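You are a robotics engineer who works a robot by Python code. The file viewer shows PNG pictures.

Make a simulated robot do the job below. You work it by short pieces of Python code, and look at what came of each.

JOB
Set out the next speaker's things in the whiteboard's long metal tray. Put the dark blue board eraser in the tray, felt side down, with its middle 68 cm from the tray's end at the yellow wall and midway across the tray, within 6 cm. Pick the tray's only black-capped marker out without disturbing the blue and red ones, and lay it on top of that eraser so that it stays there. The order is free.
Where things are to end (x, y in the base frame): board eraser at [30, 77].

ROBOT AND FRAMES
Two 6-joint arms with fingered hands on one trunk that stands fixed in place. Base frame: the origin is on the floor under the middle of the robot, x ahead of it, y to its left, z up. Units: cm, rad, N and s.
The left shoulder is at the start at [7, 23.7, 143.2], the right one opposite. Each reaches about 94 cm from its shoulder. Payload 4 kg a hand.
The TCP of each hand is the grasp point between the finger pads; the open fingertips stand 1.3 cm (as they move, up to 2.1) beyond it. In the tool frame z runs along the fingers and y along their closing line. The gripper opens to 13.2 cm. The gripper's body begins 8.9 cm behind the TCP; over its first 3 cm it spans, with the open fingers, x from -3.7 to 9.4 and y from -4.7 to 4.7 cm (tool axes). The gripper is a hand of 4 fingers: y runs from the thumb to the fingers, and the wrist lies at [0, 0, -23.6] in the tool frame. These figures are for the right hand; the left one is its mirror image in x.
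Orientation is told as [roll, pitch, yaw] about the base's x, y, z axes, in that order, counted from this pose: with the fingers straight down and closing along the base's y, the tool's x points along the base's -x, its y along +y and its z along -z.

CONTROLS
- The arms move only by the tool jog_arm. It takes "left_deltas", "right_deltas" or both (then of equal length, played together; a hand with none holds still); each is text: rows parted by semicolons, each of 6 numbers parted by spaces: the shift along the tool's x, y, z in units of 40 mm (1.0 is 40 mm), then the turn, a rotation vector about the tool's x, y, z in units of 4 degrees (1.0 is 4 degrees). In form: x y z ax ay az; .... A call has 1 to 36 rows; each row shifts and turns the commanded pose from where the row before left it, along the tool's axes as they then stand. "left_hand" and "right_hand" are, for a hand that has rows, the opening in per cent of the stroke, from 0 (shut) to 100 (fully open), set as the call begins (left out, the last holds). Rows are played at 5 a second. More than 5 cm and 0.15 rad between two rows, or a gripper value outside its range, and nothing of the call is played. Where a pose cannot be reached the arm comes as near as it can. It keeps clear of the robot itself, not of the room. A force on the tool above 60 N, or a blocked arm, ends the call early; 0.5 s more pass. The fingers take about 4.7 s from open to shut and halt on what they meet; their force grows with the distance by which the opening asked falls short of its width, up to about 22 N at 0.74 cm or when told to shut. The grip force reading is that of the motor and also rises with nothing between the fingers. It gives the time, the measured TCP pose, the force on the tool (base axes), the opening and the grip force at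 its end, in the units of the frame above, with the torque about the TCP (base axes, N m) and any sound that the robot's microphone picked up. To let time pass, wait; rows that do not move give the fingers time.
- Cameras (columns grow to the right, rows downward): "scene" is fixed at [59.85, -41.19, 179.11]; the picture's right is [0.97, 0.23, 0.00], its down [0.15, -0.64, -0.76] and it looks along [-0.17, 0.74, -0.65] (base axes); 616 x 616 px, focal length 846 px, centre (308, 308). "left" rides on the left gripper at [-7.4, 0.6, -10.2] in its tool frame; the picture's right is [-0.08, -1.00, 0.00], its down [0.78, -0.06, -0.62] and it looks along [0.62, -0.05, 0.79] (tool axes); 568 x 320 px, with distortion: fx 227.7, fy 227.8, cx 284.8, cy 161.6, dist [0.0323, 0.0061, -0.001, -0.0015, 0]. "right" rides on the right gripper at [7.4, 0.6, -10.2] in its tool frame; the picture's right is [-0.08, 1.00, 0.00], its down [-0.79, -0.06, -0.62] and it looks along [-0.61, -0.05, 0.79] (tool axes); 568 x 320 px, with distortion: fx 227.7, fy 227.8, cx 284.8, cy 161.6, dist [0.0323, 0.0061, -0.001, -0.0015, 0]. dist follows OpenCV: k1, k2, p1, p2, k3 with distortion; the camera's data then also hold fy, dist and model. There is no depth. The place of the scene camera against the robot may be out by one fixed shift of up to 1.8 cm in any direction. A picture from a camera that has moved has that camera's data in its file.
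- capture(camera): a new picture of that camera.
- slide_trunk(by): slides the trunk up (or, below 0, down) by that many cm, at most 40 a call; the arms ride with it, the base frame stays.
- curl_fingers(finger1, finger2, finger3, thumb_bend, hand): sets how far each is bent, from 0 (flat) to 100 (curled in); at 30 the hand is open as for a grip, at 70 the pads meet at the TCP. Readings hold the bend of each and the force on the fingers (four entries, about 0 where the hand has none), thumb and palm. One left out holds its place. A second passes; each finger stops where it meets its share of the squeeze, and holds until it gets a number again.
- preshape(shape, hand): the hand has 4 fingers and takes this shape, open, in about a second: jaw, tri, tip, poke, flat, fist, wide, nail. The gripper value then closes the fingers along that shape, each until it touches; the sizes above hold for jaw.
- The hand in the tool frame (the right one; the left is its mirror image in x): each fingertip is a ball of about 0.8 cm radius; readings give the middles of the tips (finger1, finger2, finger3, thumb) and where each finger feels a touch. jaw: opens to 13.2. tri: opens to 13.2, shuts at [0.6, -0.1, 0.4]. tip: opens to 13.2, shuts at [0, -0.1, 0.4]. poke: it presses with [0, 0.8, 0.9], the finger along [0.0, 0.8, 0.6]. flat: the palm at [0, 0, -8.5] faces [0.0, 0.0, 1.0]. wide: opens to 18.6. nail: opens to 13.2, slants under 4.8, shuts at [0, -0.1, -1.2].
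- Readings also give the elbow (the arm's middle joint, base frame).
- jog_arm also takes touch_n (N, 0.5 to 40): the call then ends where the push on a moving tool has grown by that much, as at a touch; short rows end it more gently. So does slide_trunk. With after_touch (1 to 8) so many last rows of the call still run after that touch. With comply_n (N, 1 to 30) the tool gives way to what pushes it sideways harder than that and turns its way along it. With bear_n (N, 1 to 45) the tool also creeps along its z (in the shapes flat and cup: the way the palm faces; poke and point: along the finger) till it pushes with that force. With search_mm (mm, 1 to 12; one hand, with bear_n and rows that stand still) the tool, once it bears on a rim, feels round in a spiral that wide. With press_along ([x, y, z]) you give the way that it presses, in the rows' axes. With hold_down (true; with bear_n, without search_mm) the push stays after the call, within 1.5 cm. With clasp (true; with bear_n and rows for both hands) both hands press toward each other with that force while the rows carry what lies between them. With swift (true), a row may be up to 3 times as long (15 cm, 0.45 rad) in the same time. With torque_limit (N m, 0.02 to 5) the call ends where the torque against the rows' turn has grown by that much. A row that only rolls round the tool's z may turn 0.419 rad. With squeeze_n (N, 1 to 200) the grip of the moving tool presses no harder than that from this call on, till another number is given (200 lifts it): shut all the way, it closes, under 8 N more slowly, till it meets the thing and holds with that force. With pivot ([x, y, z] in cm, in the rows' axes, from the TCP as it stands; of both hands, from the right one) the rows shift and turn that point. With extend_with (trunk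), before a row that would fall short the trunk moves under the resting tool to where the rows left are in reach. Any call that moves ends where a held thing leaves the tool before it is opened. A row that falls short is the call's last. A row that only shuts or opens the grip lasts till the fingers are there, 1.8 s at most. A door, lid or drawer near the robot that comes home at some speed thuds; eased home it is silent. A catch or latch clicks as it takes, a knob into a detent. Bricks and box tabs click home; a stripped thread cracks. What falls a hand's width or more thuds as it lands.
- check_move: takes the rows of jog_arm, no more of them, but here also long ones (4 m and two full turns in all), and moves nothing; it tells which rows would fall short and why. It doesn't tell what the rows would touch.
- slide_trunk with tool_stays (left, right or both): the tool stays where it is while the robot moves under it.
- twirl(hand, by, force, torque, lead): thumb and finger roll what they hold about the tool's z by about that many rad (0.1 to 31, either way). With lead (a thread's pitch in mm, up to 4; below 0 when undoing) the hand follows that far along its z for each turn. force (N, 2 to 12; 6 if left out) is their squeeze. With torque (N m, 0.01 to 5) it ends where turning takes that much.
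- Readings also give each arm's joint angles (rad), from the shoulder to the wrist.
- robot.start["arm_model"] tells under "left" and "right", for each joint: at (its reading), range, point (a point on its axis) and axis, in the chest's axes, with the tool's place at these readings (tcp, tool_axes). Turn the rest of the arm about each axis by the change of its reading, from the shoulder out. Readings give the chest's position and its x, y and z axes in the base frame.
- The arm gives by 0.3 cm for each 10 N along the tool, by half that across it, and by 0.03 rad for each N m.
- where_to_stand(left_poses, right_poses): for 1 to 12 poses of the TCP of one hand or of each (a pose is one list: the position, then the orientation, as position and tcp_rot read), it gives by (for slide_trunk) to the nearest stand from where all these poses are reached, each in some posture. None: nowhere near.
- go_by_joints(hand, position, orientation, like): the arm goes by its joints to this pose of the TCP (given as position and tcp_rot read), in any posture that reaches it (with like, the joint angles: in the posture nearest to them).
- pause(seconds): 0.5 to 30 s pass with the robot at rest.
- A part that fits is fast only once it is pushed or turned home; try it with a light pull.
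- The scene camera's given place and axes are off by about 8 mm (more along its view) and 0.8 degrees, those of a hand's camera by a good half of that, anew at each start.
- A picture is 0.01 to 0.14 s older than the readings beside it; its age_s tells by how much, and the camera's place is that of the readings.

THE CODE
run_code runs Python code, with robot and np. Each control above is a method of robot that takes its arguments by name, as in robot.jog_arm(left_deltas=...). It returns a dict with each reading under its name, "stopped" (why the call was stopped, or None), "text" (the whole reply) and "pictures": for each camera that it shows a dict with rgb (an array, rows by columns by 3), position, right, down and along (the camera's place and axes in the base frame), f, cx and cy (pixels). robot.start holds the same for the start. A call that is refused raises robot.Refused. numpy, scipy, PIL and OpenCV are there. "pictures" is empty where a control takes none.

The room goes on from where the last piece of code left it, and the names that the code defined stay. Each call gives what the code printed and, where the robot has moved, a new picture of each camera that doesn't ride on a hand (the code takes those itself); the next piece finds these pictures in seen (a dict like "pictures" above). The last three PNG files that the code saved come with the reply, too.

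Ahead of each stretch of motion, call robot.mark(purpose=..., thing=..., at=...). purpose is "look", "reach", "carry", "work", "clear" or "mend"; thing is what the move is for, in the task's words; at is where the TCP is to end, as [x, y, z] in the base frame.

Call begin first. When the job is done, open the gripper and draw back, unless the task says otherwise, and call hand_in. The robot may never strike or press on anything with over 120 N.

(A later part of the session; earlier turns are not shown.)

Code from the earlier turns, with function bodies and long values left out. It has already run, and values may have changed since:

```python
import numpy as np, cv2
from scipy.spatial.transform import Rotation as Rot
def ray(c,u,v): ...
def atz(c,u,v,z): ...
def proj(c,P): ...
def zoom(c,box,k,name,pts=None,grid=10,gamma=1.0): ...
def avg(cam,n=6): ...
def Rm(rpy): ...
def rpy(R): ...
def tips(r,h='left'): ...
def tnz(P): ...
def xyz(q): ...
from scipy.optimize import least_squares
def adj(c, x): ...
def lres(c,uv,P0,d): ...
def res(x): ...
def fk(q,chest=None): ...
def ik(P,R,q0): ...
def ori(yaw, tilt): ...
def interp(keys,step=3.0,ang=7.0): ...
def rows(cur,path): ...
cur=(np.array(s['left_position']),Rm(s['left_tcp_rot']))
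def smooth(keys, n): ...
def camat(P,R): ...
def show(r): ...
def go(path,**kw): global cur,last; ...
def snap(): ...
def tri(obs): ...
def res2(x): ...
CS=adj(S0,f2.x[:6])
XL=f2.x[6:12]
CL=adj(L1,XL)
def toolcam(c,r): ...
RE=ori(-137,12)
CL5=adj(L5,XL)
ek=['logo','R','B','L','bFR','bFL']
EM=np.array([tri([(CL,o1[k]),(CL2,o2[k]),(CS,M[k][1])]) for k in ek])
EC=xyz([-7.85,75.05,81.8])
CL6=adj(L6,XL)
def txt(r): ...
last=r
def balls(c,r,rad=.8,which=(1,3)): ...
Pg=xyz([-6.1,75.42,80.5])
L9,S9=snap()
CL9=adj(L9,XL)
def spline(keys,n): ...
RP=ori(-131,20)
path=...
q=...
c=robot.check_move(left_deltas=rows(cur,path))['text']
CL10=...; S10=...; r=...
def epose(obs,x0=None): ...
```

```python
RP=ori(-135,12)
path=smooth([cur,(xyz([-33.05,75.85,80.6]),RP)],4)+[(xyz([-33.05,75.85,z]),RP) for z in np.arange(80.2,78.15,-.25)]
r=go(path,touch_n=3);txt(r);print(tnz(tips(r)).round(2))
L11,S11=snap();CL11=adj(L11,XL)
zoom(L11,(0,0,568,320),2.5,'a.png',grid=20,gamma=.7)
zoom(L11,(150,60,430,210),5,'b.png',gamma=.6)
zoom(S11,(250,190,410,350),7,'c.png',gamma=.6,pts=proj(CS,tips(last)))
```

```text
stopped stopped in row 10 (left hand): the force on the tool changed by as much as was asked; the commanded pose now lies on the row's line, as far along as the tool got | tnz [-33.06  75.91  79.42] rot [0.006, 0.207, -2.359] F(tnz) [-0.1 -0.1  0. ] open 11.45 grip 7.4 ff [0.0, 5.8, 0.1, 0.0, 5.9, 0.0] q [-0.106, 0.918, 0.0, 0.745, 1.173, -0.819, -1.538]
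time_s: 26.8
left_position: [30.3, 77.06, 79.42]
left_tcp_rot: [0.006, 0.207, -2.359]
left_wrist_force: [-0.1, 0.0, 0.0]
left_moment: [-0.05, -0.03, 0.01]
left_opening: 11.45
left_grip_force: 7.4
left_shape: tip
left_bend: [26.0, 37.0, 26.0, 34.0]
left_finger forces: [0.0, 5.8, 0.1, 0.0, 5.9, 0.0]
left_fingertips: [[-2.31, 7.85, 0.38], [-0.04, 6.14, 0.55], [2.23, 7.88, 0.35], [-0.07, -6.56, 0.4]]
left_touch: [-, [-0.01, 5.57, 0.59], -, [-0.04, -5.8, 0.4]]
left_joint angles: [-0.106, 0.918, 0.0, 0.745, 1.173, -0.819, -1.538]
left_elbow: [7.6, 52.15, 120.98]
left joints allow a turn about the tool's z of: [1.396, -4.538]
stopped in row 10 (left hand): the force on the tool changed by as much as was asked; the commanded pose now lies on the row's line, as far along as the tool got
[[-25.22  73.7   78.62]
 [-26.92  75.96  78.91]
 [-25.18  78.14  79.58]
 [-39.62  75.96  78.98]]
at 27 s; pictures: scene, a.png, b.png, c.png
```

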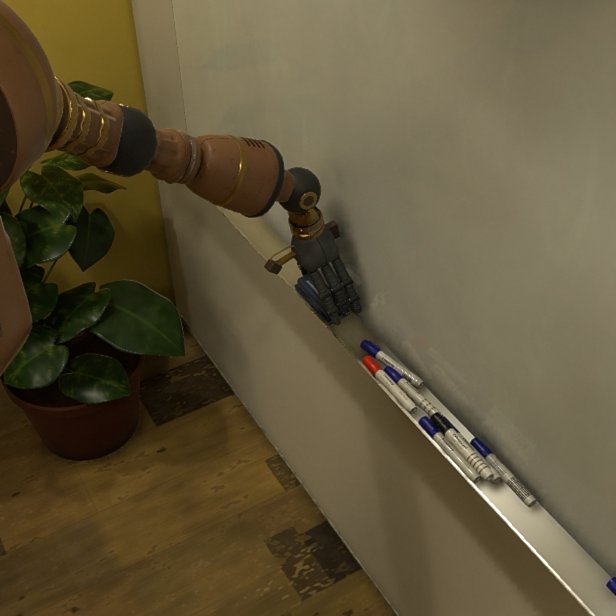

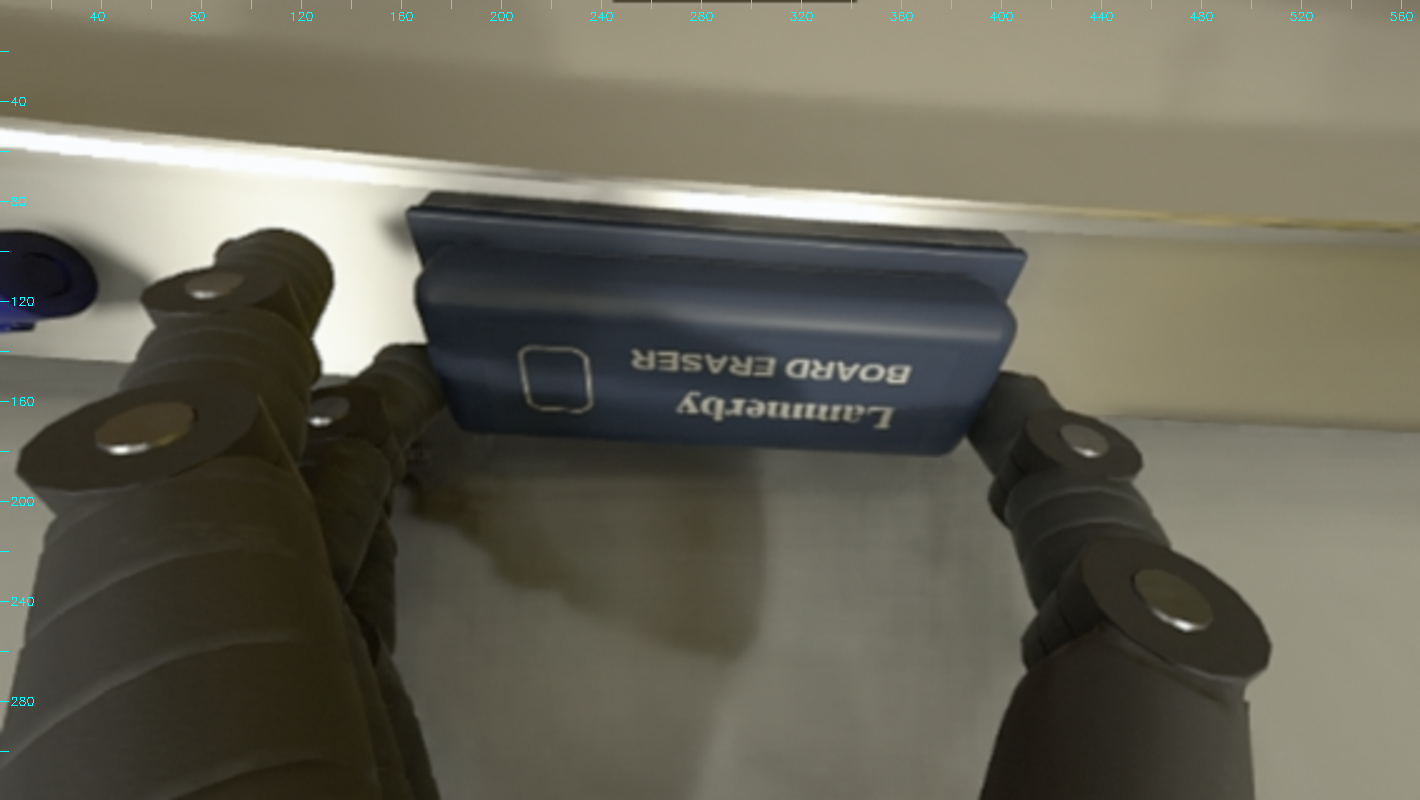

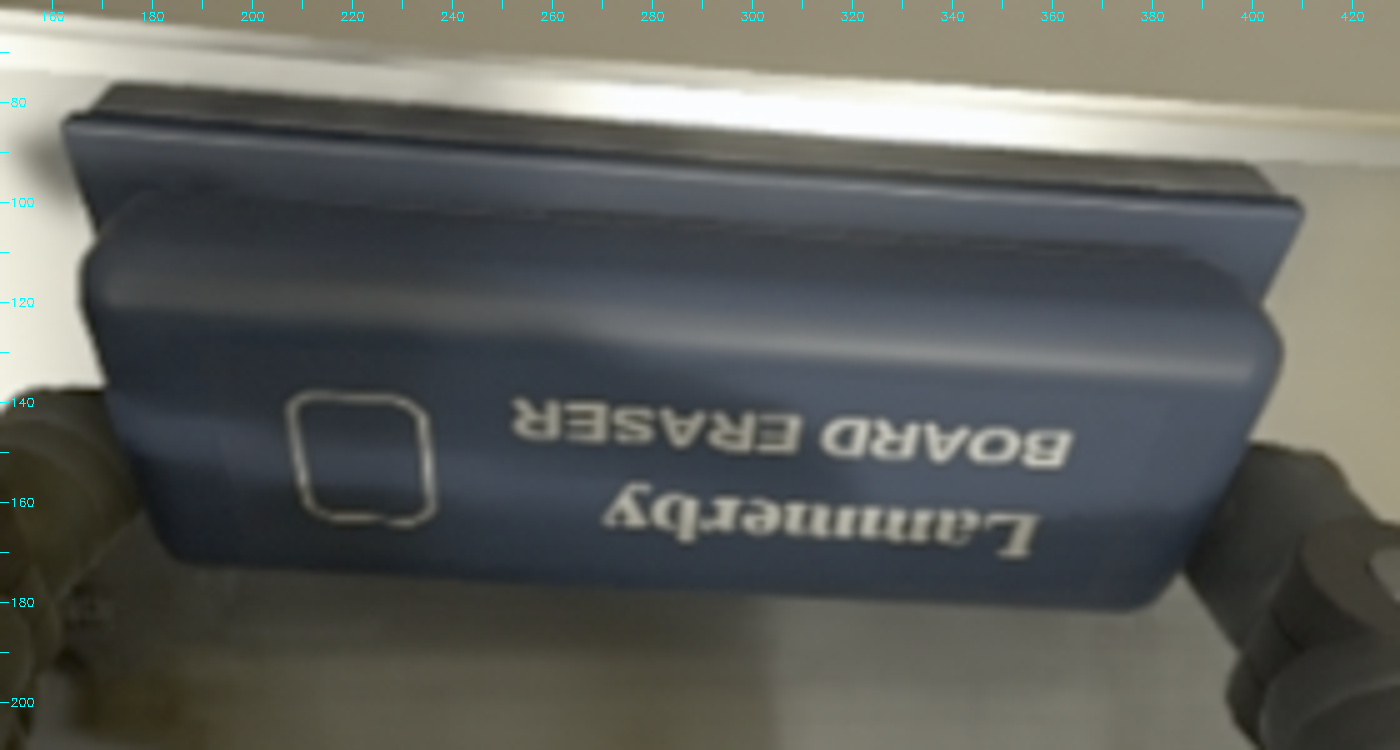

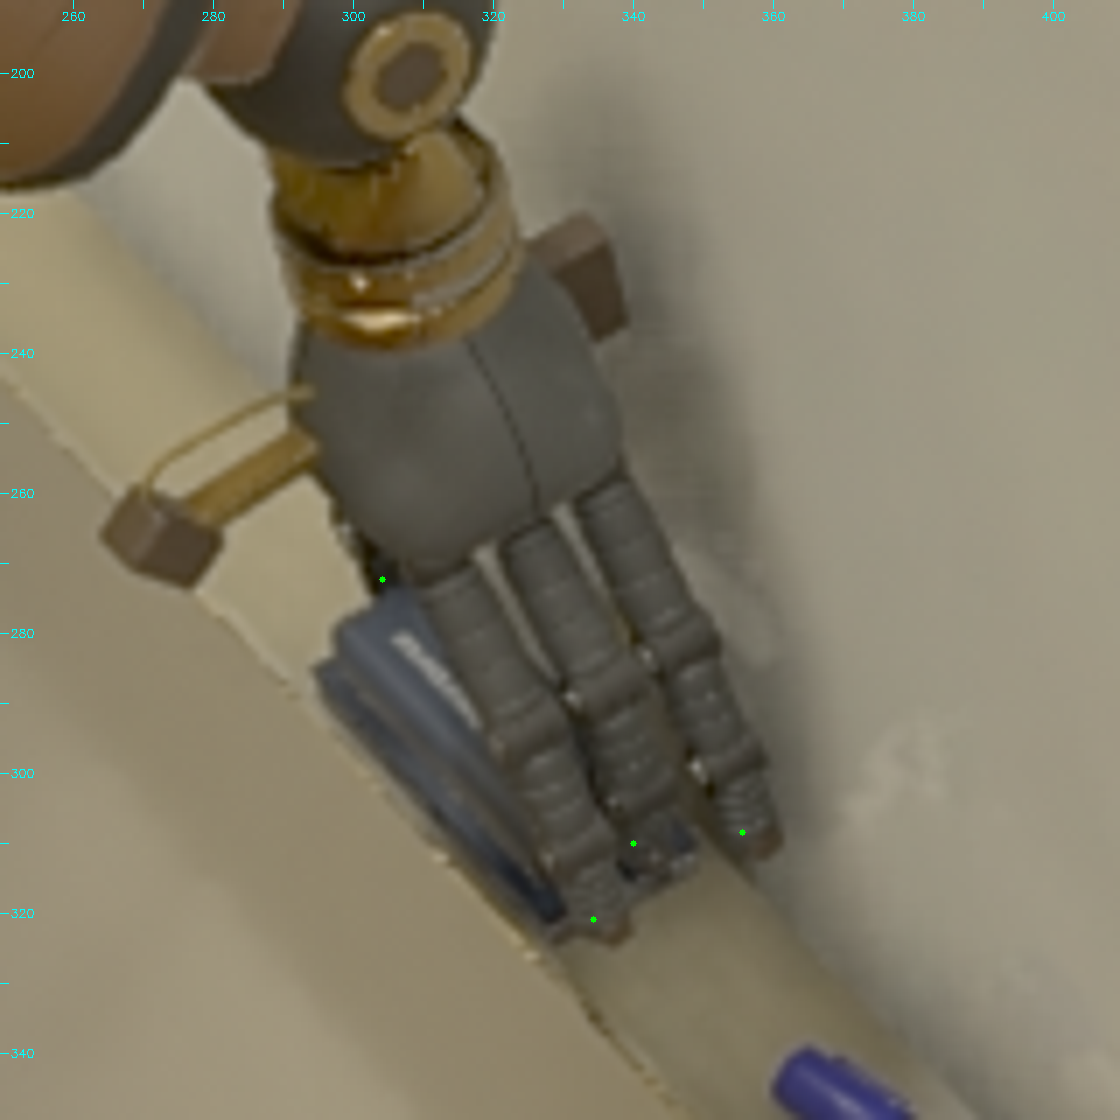

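```python
e11=epose([(CL11,dict(logo=(221.7,151.3),R=(256.3,143.5),B=(359,149),L=(353,166.5),bFR=(162,83.5),bFL=(410.5,100.5))),(CS,dict(B=(307.3,281.3),bFL=(294.5,285.3),bFR=(328.5,321.5)))],[-25,0,0,0,0,0])
print('felt FR',tnz(tri([(CL11,(172.5,76.5)),(CS,(329,324.5))])))
for z in (76,76.5,77):
    print(z,'felt',[tnz(atz(CL11,*uv,z)).round(2) for uv in [(172.5,76.5),(397,92.5)]],'lip out',tnz(atz(CL11,420,81,z)).round(2),'lip in',tnz(atz(CL11,420,92,z)).round(2),tnz(atz(CL11,155,73.5,z)).round(2),'back',tnz(atz(CL11,140,149.5,z)).round(2),tnz(atz(CS,370.5,330,z)).round(2))
zoom(L11,(370,60,470,120),12,'a.png',gamma=1)
zoom(L11,(120,50,220,110),12,'b.png',gamma=1.2)
zoom(S11,(150,130,210,180),16,'c.png',gamma=1)
```

```text
top centre [-33.23  75.44  79.66] rot deg tnz [-5.5 -3.2  0.6] rms 0.95
[[-29.97  75.23  79.67]
 [-31.65  74.55  79.67]
 [-36.74  74.65  79.45]
 [-36.76  75.76  79.69]
 [-27.05  73.12  77.47]
 [-39.28  73.14  77.4 ]]
felt FR [-27.01321629  73.5853023   76.29305155]
76 felt [array([-26.91,  73.58,  76.  ]), array([-39.23,  73.54,  76.  ])] lip out [-40.11  72.79  76.  ] lip in [-40.46  73.43  76.  ] [-26.04  73.49  76.  ] back [-22.8   79.65  76.  ] [-22.23  79.57  76.  ]
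76.5 felt [array([-27.16,  73.28,  76.5 ]), array([-38.94,  73.24,  76.5 ])] lip out [-39.79  72.52  76.5 ] lip in [-40.12  73.13  76.5 ] [-26.33  73.2   76.5 ] back [-23.23  79.08  76.5 ] [-21.78  79.25  76.5 ]
77 felt [array([-27.41,  72.97,  77.  ]), array([-38.65,  72.94,  77.  ])] lip out [-39.46  72.25  77.  ] lip in [-39.77  72.84  77.  ] [-26.62  72.9   77.  ] back [-23.67  78.51  77.  ] [-21.33  78.92  77.  ]
at 27 s; pictures: a.png, b.png, c.png
```

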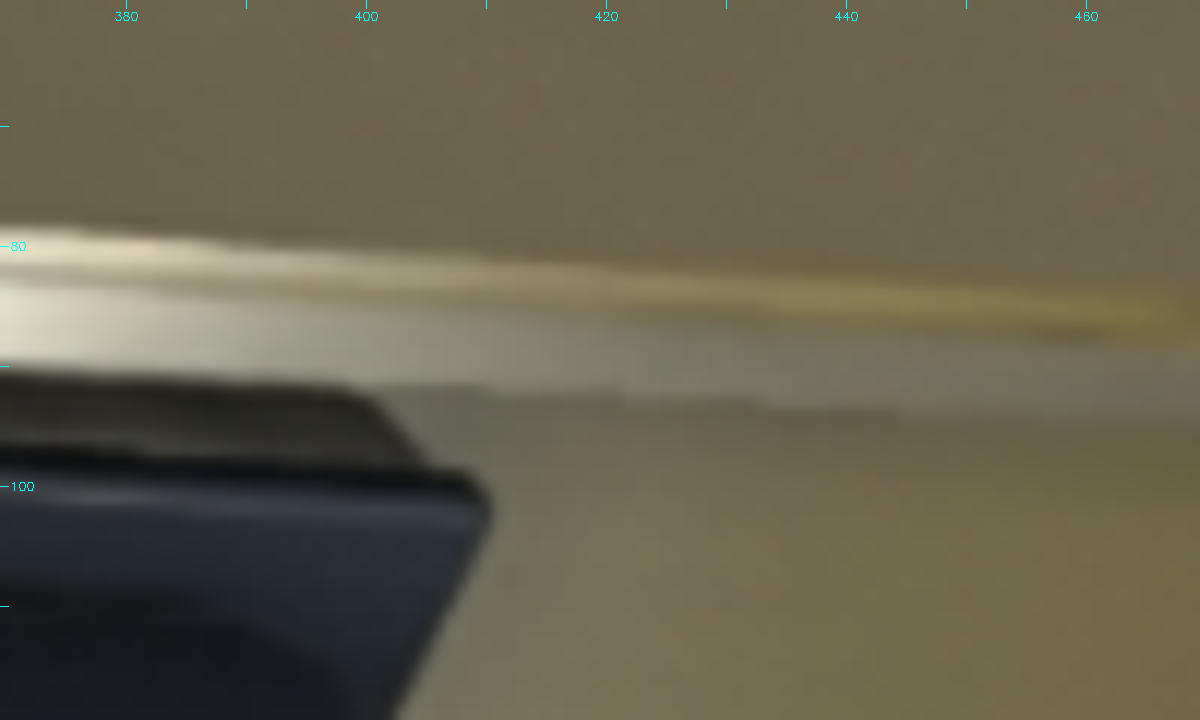

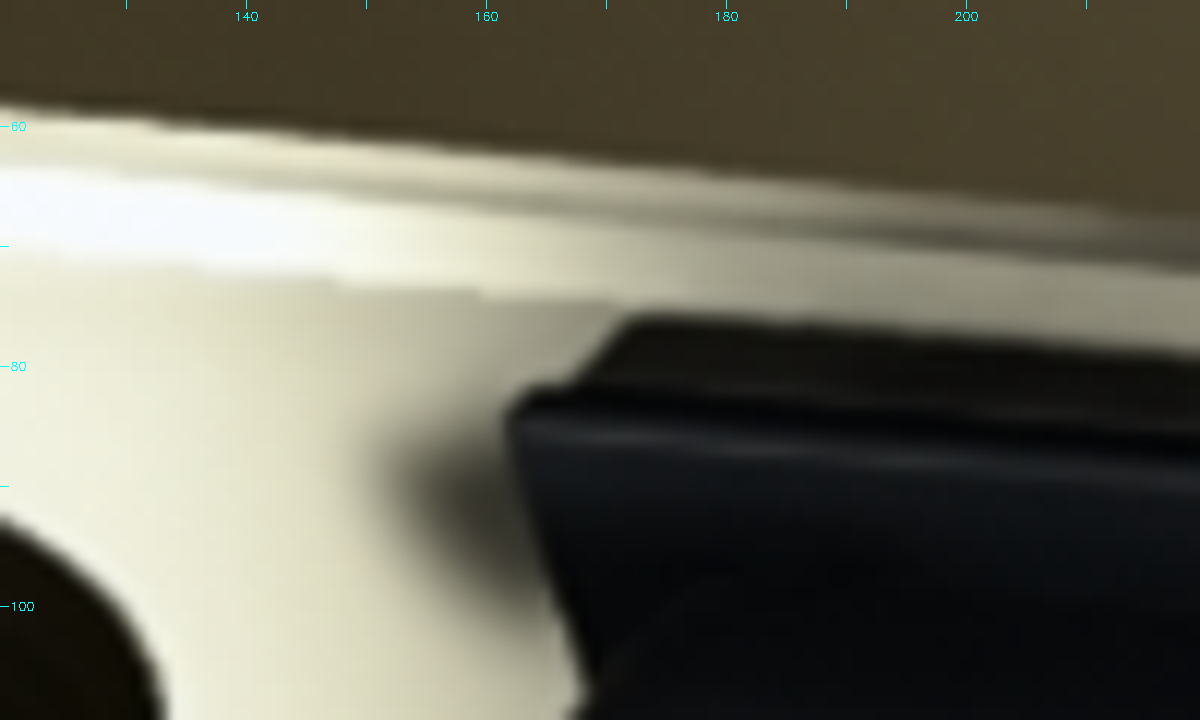

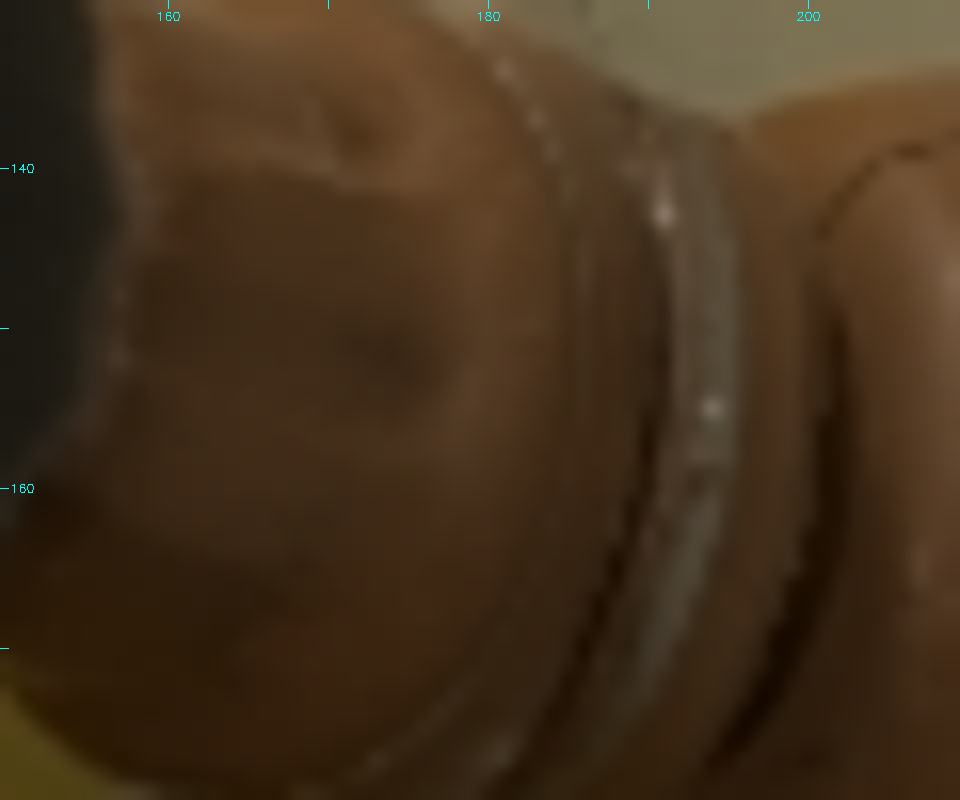

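```python
robot.mark(purpose='clear',thing='dark blue board eraser',at=xyz([-32,75,83]).round(1).tolist())
r=robot.curl_fingers(finger1=2,finger2=19,finger3=2,thumb_bend=19,hand='left');last=r;txt(r);print(tnz(tips(r)).round(2))
L12,S12=snap();CL12=adj(L12,XL)
zoom(L12,(0,0,568,320),2.5,'a.png',grid=20,gamma=.7)
zoom(L12,(150,60,430,210),5,'b.png',gamma=.6)
zoom(S12,(410,400,510,500),12,'c.png',gamma=.8,grid=5)
```

```text
time_s: 28.0
left_position: [30.24, 77.04, 79.41]
left_tcp_rot: [0.005, 0.21, -2.357]
left_wrist_force: [1.4, -0.7, -0.7]
left_mean force: [0.29, 0.41, 0.37]
left_moment: [-0.01, -0.04, 0.02]
left_opening: 15.38
left_grip_force: 0.0
left_shape: fingers
left_bend: [11.0, 32.0, 11.0, 31.0]
left_finger forces: [0.0, 0.1, 0.0, 0.1, 0.1, 0.0]
left_fingertips: [[-2.32, 9.31, -0.49], [-0.09, 7.14, 0.42], [2.35, 9.35, -0.51], [-0.06, -7.42, 0.34]]
left_joint angles: [-0.113, 0.918, 0.0, 0.754, 1.169, -0.817, -1.529]
left_elbow: [7.45, 52.08, 121.14]
[[-23.79  73.47  79.45]
 [-25.95  75.84  79.02]
 [-23.74  78.03  80.44]
 [-40.51  75.88  79.03]]
at 28 s; pictures: scene, a.png, b.png, c.png
```

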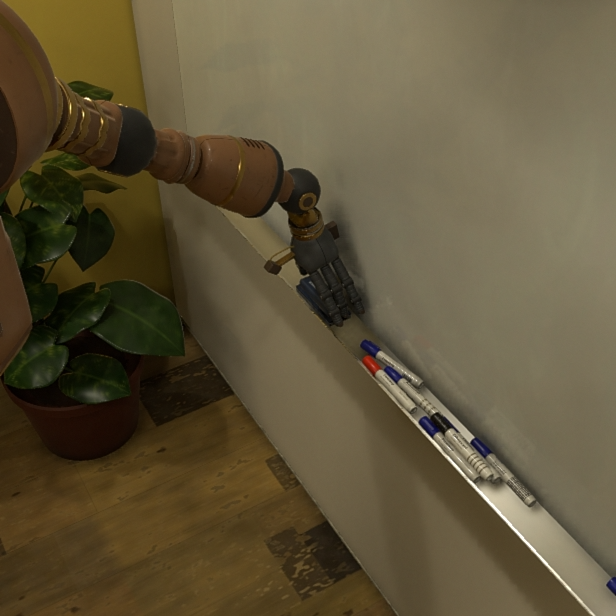

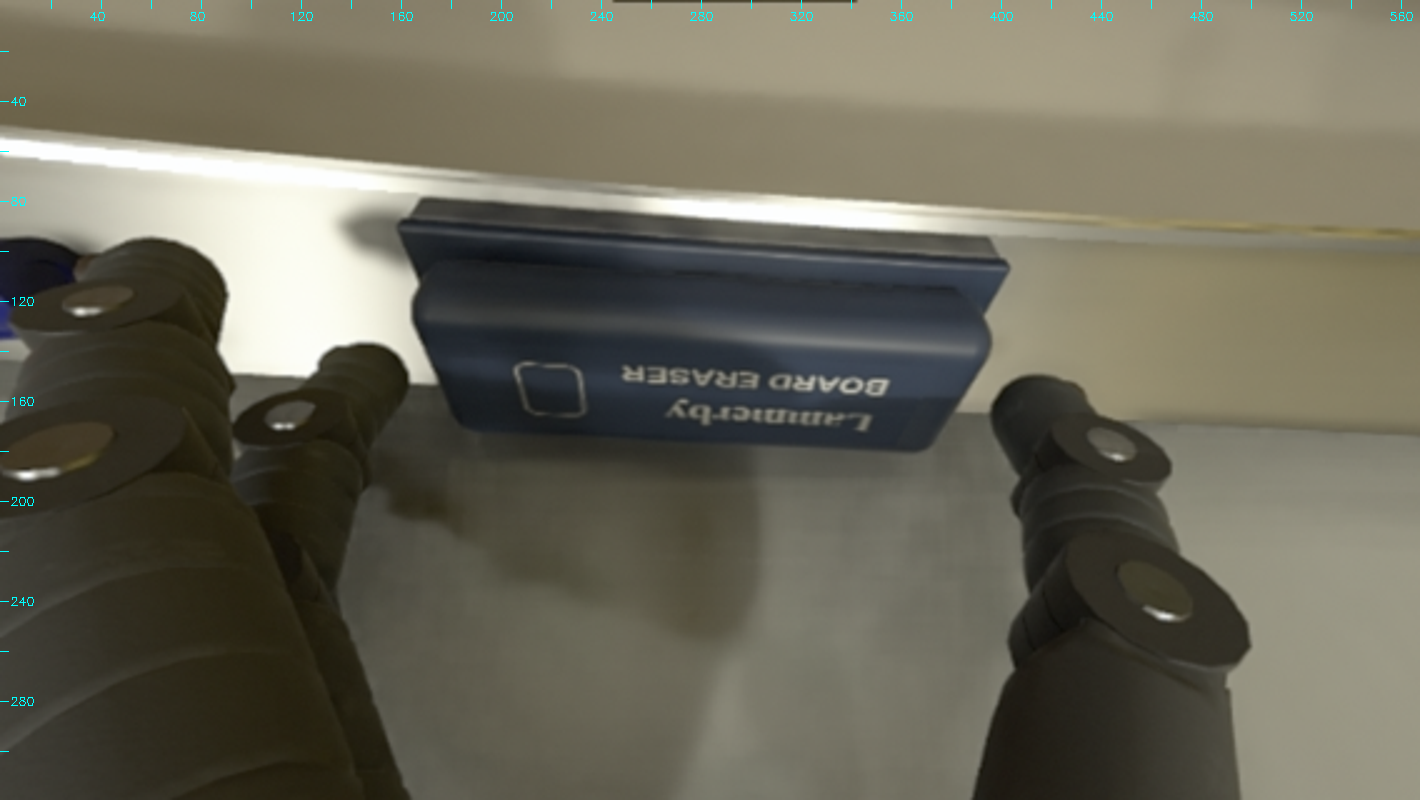

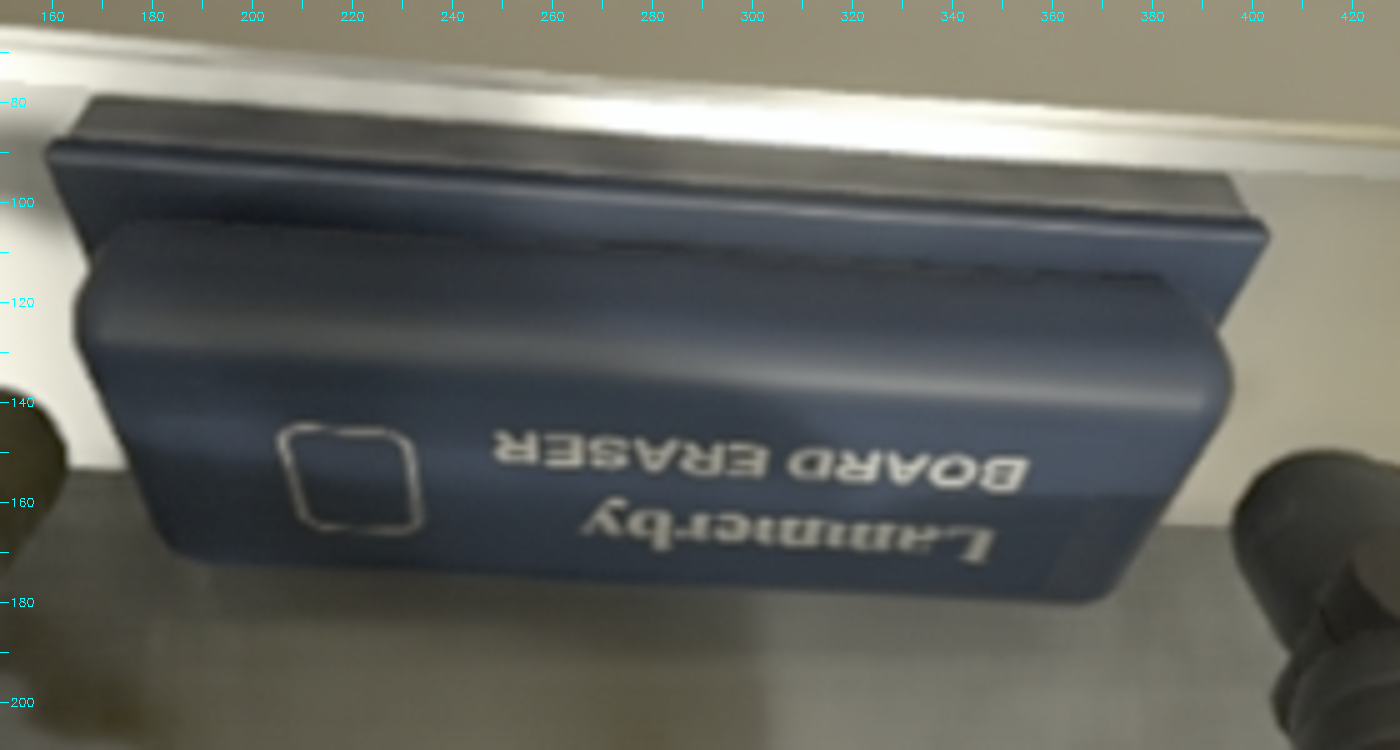

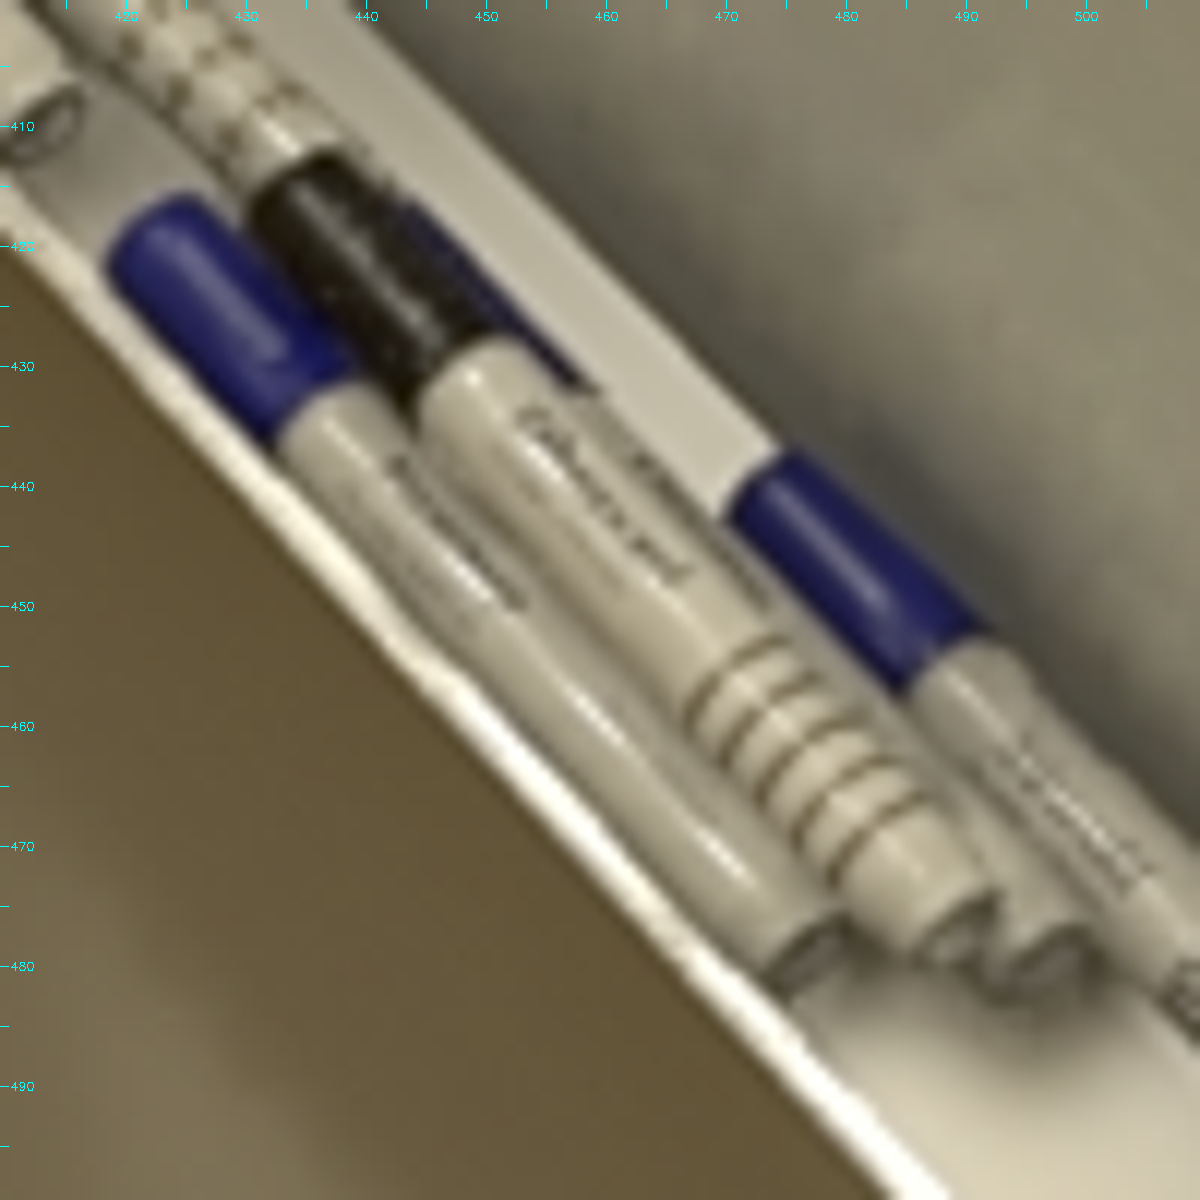

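```python
e12=epose([(CL12,dict(logo=(219.5,155.5),R=(253,149),B=(350.3,154.5),L=(345,168.5),bFR=(158.5,89),bFL=(403.5,105)))],e11)
capB=tri([(CL6,(152.5,110)),(CL9,(136,128.5)),(CL5,(168.5,105)),(CL,(189,76)),(CS,(434.8,416))]);print('cap end',tnz(capB).round(2))
for z in (78.3,78.7):print('tail',tnz(atz(CS,489.3,477.7,z)).round(2))
print('blue front tail before/after',tnz(atz(CS,468.5,471.3,77.2)).round(2),tnz(atz(CS,477,479.3,77.2)).round(2),'cap',tnz(atz(CS,422.5,420,77.2)).round(2),'mid tail',tnz(atz(CS,497,480,77.2)).round(2))
RM=ori(-137,30)
path=spline([(0,cur[0],cur[1]),(3.2,xyz([-33.0,75.3,83.2]),ori(-135,13)),(6,xyz([-26,74.5,85]),ori(-135,15)),(13,xyz([-4,73,85]),ori(-136,25)),(19,xyz([9.3,73.2,82.6]),RM)],22)
q=last['left_joint angles']
for P,R in path[::3]:
    q,e=ik(P,R,q);print(tnz(P).round(1),q.round(2),round(e,2))
print(robot.check_move(left_deltas=rows(cur,path))['text'])
```

```text
top centre [-33.05  75.86  79.48] rot deg tnz [-13.1  -3.5   0.3] rms 0.75
[[-29.79  75.63  79.54]
 [-31.47  74.97  79.61]
 [-36.56  75.07  79.35]
 [-36.57  76.21  79.44]
 [-26.87  73.23  77.65]
 [-39.1   73.33  77.5 ]]
cap end [ 2.15 75.16 78.55]
tail [15.79 74.93 78.3 ]
tail [16.   74.68 78.7 ]
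blue front tail before/after [12.67 73.72 77.2 ] [14.49 73.85 77.2 ] cap [ 0.86 73.94 77.2 ] mid tail [16.12 76.31 77.2 ]
[-33.1  75.8  80.2] [-0.16  0.94  0.    0.8   1.19 -0.82 -1.5 ] 0.0
[-33.   75.4  82.8] [-0.31  1.03  0.    0.97  1.23 -0.79 -1.36] 0.0
[-27.7  74.7  84.9] [-0.4   1.07  0.    1.22  1.1  -0.8  -1.06] 0.0
[-18.4  73.8  85. ] [-0.3   0.94  0.    1.4   0.76 -0.92 -0.82] 0.0
[-8.1 73.1 85. ] [-0.13  0.71  0.    1.48  0.42 -1.08 -0.76] 0.0
[-0.2 73.  84.8] [ 0.01  0.5   0.    1.45  0.18 -1.14 -0.78] 0.0
[ 5.5 73.1 83.7] [ 0.11  0.36  0.    1.36  0.01 -1.12 -0.79] 0.0
[ 9.3 73.2 82.6] [ 0.19  0.27  0.    1.26 -0.11 -1.07 -0.79] 0.0
every row is in reach
left fingertips at the last pose, as now bent (base frame): [[63.1, 36.8, 81.5], [63.5, 40.0, 81.9], [66.1, 39.5, 83.8], [53.4, 50.6, 82.3]]
at 28 s; pictures: scene
```

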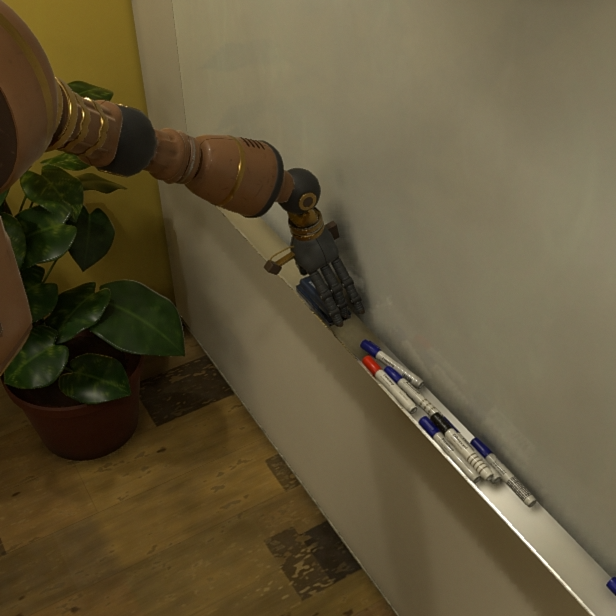

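```python
robot.mark(purpose='reach',thing='black-capped marker',at=xyz([9.2,74.9,78.8]).round(1).tolist())
r=go(path);txt(r);print(tnz(tips(r)).round(2))
L13,S13=snap();CL13=adj(L13,XL)
zoom(L13,(0,0,568,320),2.5,'a.png',grid=20,gamma=.7,pts=balls(CL13,r))
zoom(L13,(120,50,440,160),4.5,'b.png',gamma=.9)
zoom(S13,(280,255,360,335),14,'c.png',gamma=.6,grid=5)
```

```text
stopped None | tnz [ 9.47 73.16 82.33] rot [-0.025, 0.518, -2.395] F(tnz) [-0.1 -0.8  0.2] open 17.55 grip 0.1 ff [0.0, 0.0, 0.0, 0.0, 0.0, 0.0] q [0.197, 0.265, 0.0, 1.243, -0.115, -1.072, -0.784]
time_s: 32.9
left_position: [58.43, 45.04, 82.33]
left_tcp_rot: [-0.025, 0.518, -2.395]
left_wrist_force: [-0.7, -0.5, 0.2]
left_moment: [0.02, 0.01, 0.01]
left_opening: 17.55
left_grip_force: 0.1
left_shape: fingers
left_bend: [3.0, 19.0, 5.0, 20.0]
left_finger forces: [0.0, 0.0, 0.0, 0.0, 0.0, 0.0]
left_fingertips: [[-2.35, 10.1, -1.2], [-0.01, 8.56, 0.01], [2.36, 9.79, -0.81], [0.0, -8.86, -0.27]]
left_joint angles: [0.197, 0.265, 0.0, 1.243, -0.115, -1.072, -0.784]
left_elbow: [16.7, 32.95, 109.75]
left joints allow a turn about the tool's z of: [2.094, -3.665]
[[19.49 70.26 81.99]
 [18.02 72.93 82.13]
 [19.34 74.55 83.99]
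 [ 0.61 73.26 82.76]]
at 33 s; pictures: scene, a.png, b.png, c.png
```

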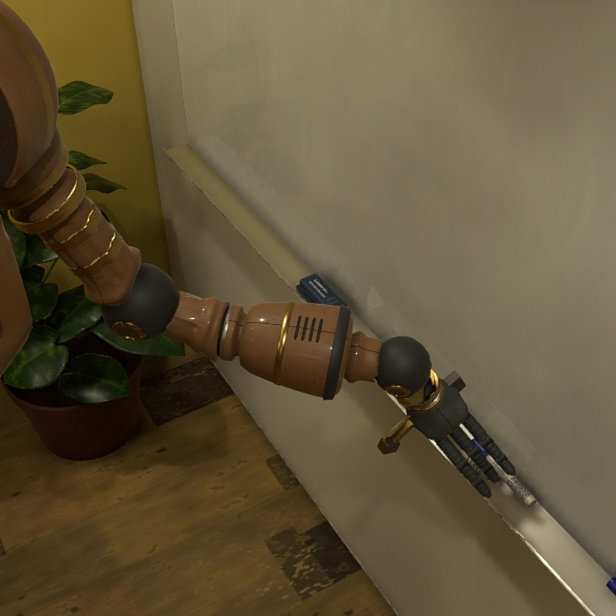

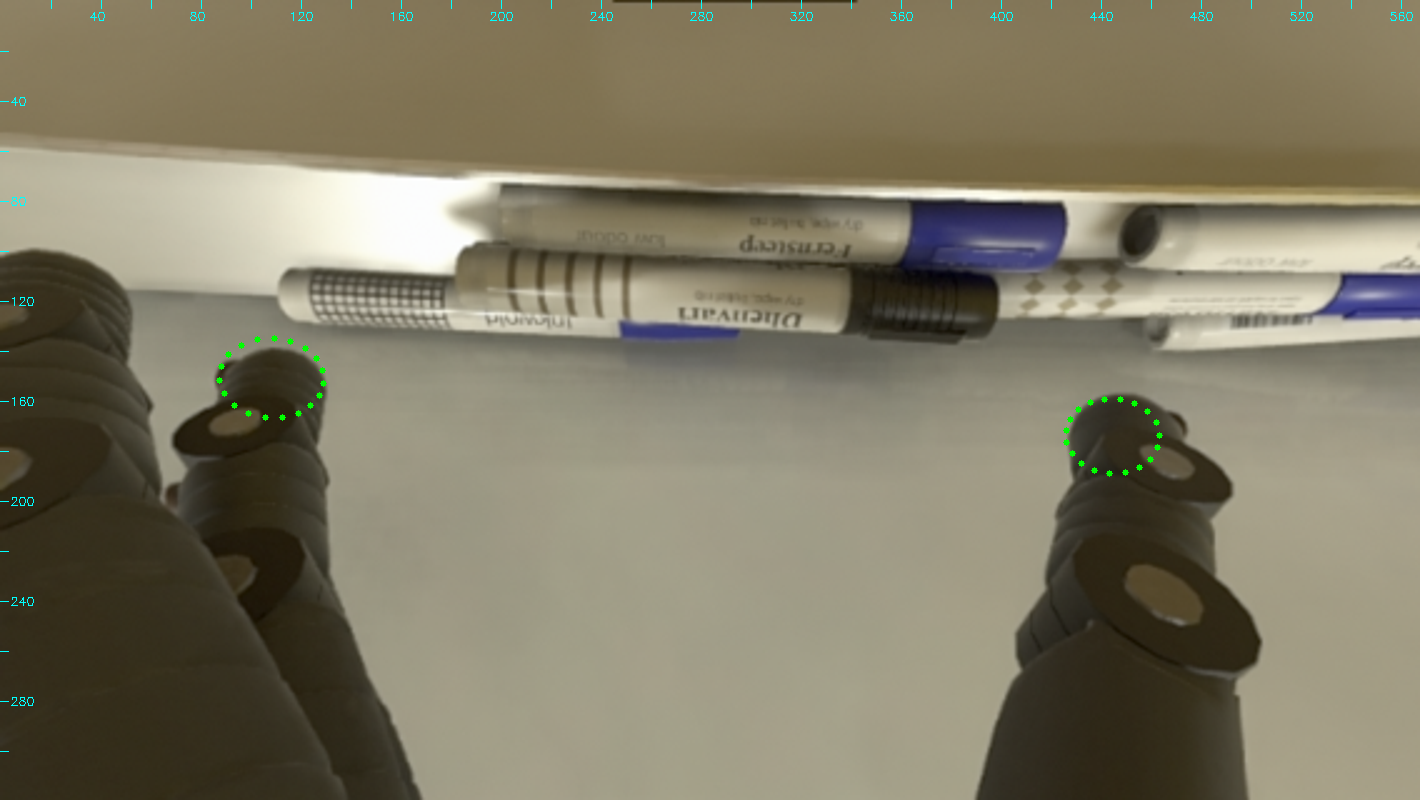

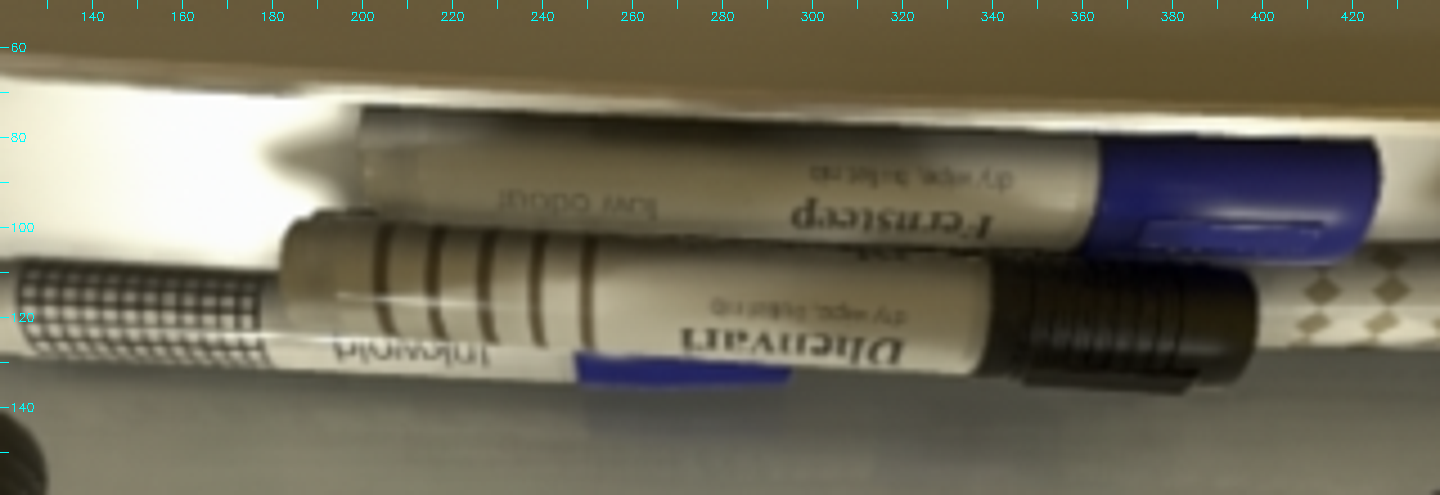

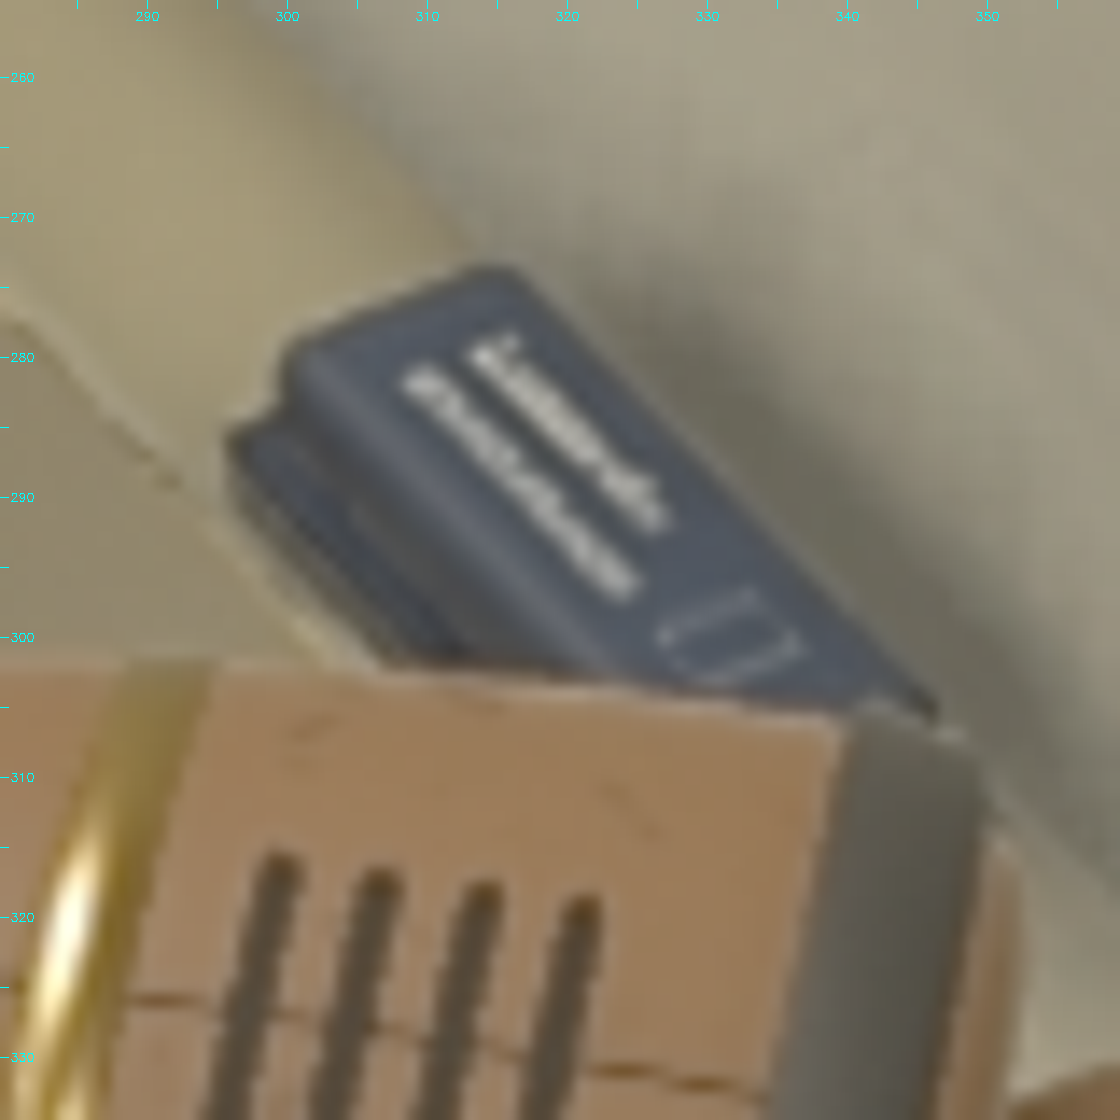

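```python
capB=tri([(CL13,(397.5,121.5)),(CL13,(397.5,121.5)),(CL6,(152.5,110)),(CL9,(136,128.5)),(CS,(434.8,416))]);tailB=tri([(CL13,(183,110)),(CS,(489.3,477.7))])
print(tnz(capB).round(2),tnz(tailB).round(2),np.linalg.norm(capB-tailB),proj(CL13,[capB,tailB]),proj(CS,[capB,tailB]))
print('D',tnz(tri([(CL13,(315.5,127)),(CS,(454.3,434.7)),(CL5,(72,105))])))
print('front blue',tnz(tri([(CL13,(199,85)),(CS,(477,479.3))])),tnz(tri([(CL13,(424,95)),(CS,(422.5,420))])))
d=(tailB+capB)/2-CL13['position'];print('dia',26*(d@CL13['along'])/227.7,'view from vertical',np.degrees(np.arctan2(tnz(d)[1],-d[2])))
# eraser level: handle end edges of the resting eraser
print('top pts',[tnz(tri([(CL12,a),(CS,b)])).round(2) for a,b in [((219.5,155.5),(331.5,300.3)),((253,149),(323.5,296)),((350.3,154.5),(309.7,282)),((345,168.5),(314.7,279.8))]])
def pn(c,a,b):n=np.cross(ray(c,*a),ray(c,*b));return n/np.linalg.norm(n)
def edir(c,e1,e2):
    v=tnz(np.cross(pn(c,*e1),pn(c,*e2)));v=v/np.linalg.norm(v)*np.sign(v[1]);return v.round(3),np.degrees(np.arcsin(v[2])).round(1)
print(edir(CL12,((166.5,131),(182,166)),((393,145),(374,175))))
print(edir(CL12,((159.5,92),(167,109)),((403,107),(393.5,123))))
zoom(L12,(150,75,200,180),10,'a.png',gamma=.7,grid=5);zoom(L12,(360,85,410,190),10,'b.png',gamma=.7,grid=5)
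zoom(S13,(150,130,210,180),16,'c.png',gamma=1)
```

```text
[ 1.9  74.85 78.71] [15.8  74.9  78.23] 13.904212336939109 [[392.7907306  123.95966519]
 [183.56818701 110.90446651]] [[431.95997216 415.58166133]
 [489.19554729 478.08224371]]
D [ 7.30072035 74.75796    79.43431652]
front blue [14.55406348 73.74784008 77.17278633] [ 0.30541394 74.05334524 76.90802502]
dia 1.7389037320794938 view from vertical 56.69228505804751
top pts [array([-29.67,  75.89,  79.29]), array([-31.47,  75.28,  79.27]), array([-36.67,  75.45,  79.  ]), array([-36.65,  76.52,  79.11])]
(array([ 0.003,  1.   , -0.008]), np.float64(-0.4))
(array([-0.006,  0.999, -0.038]), np.float64(-2.2))
at 33 s; pictures: a.png, b.png, c.png
```

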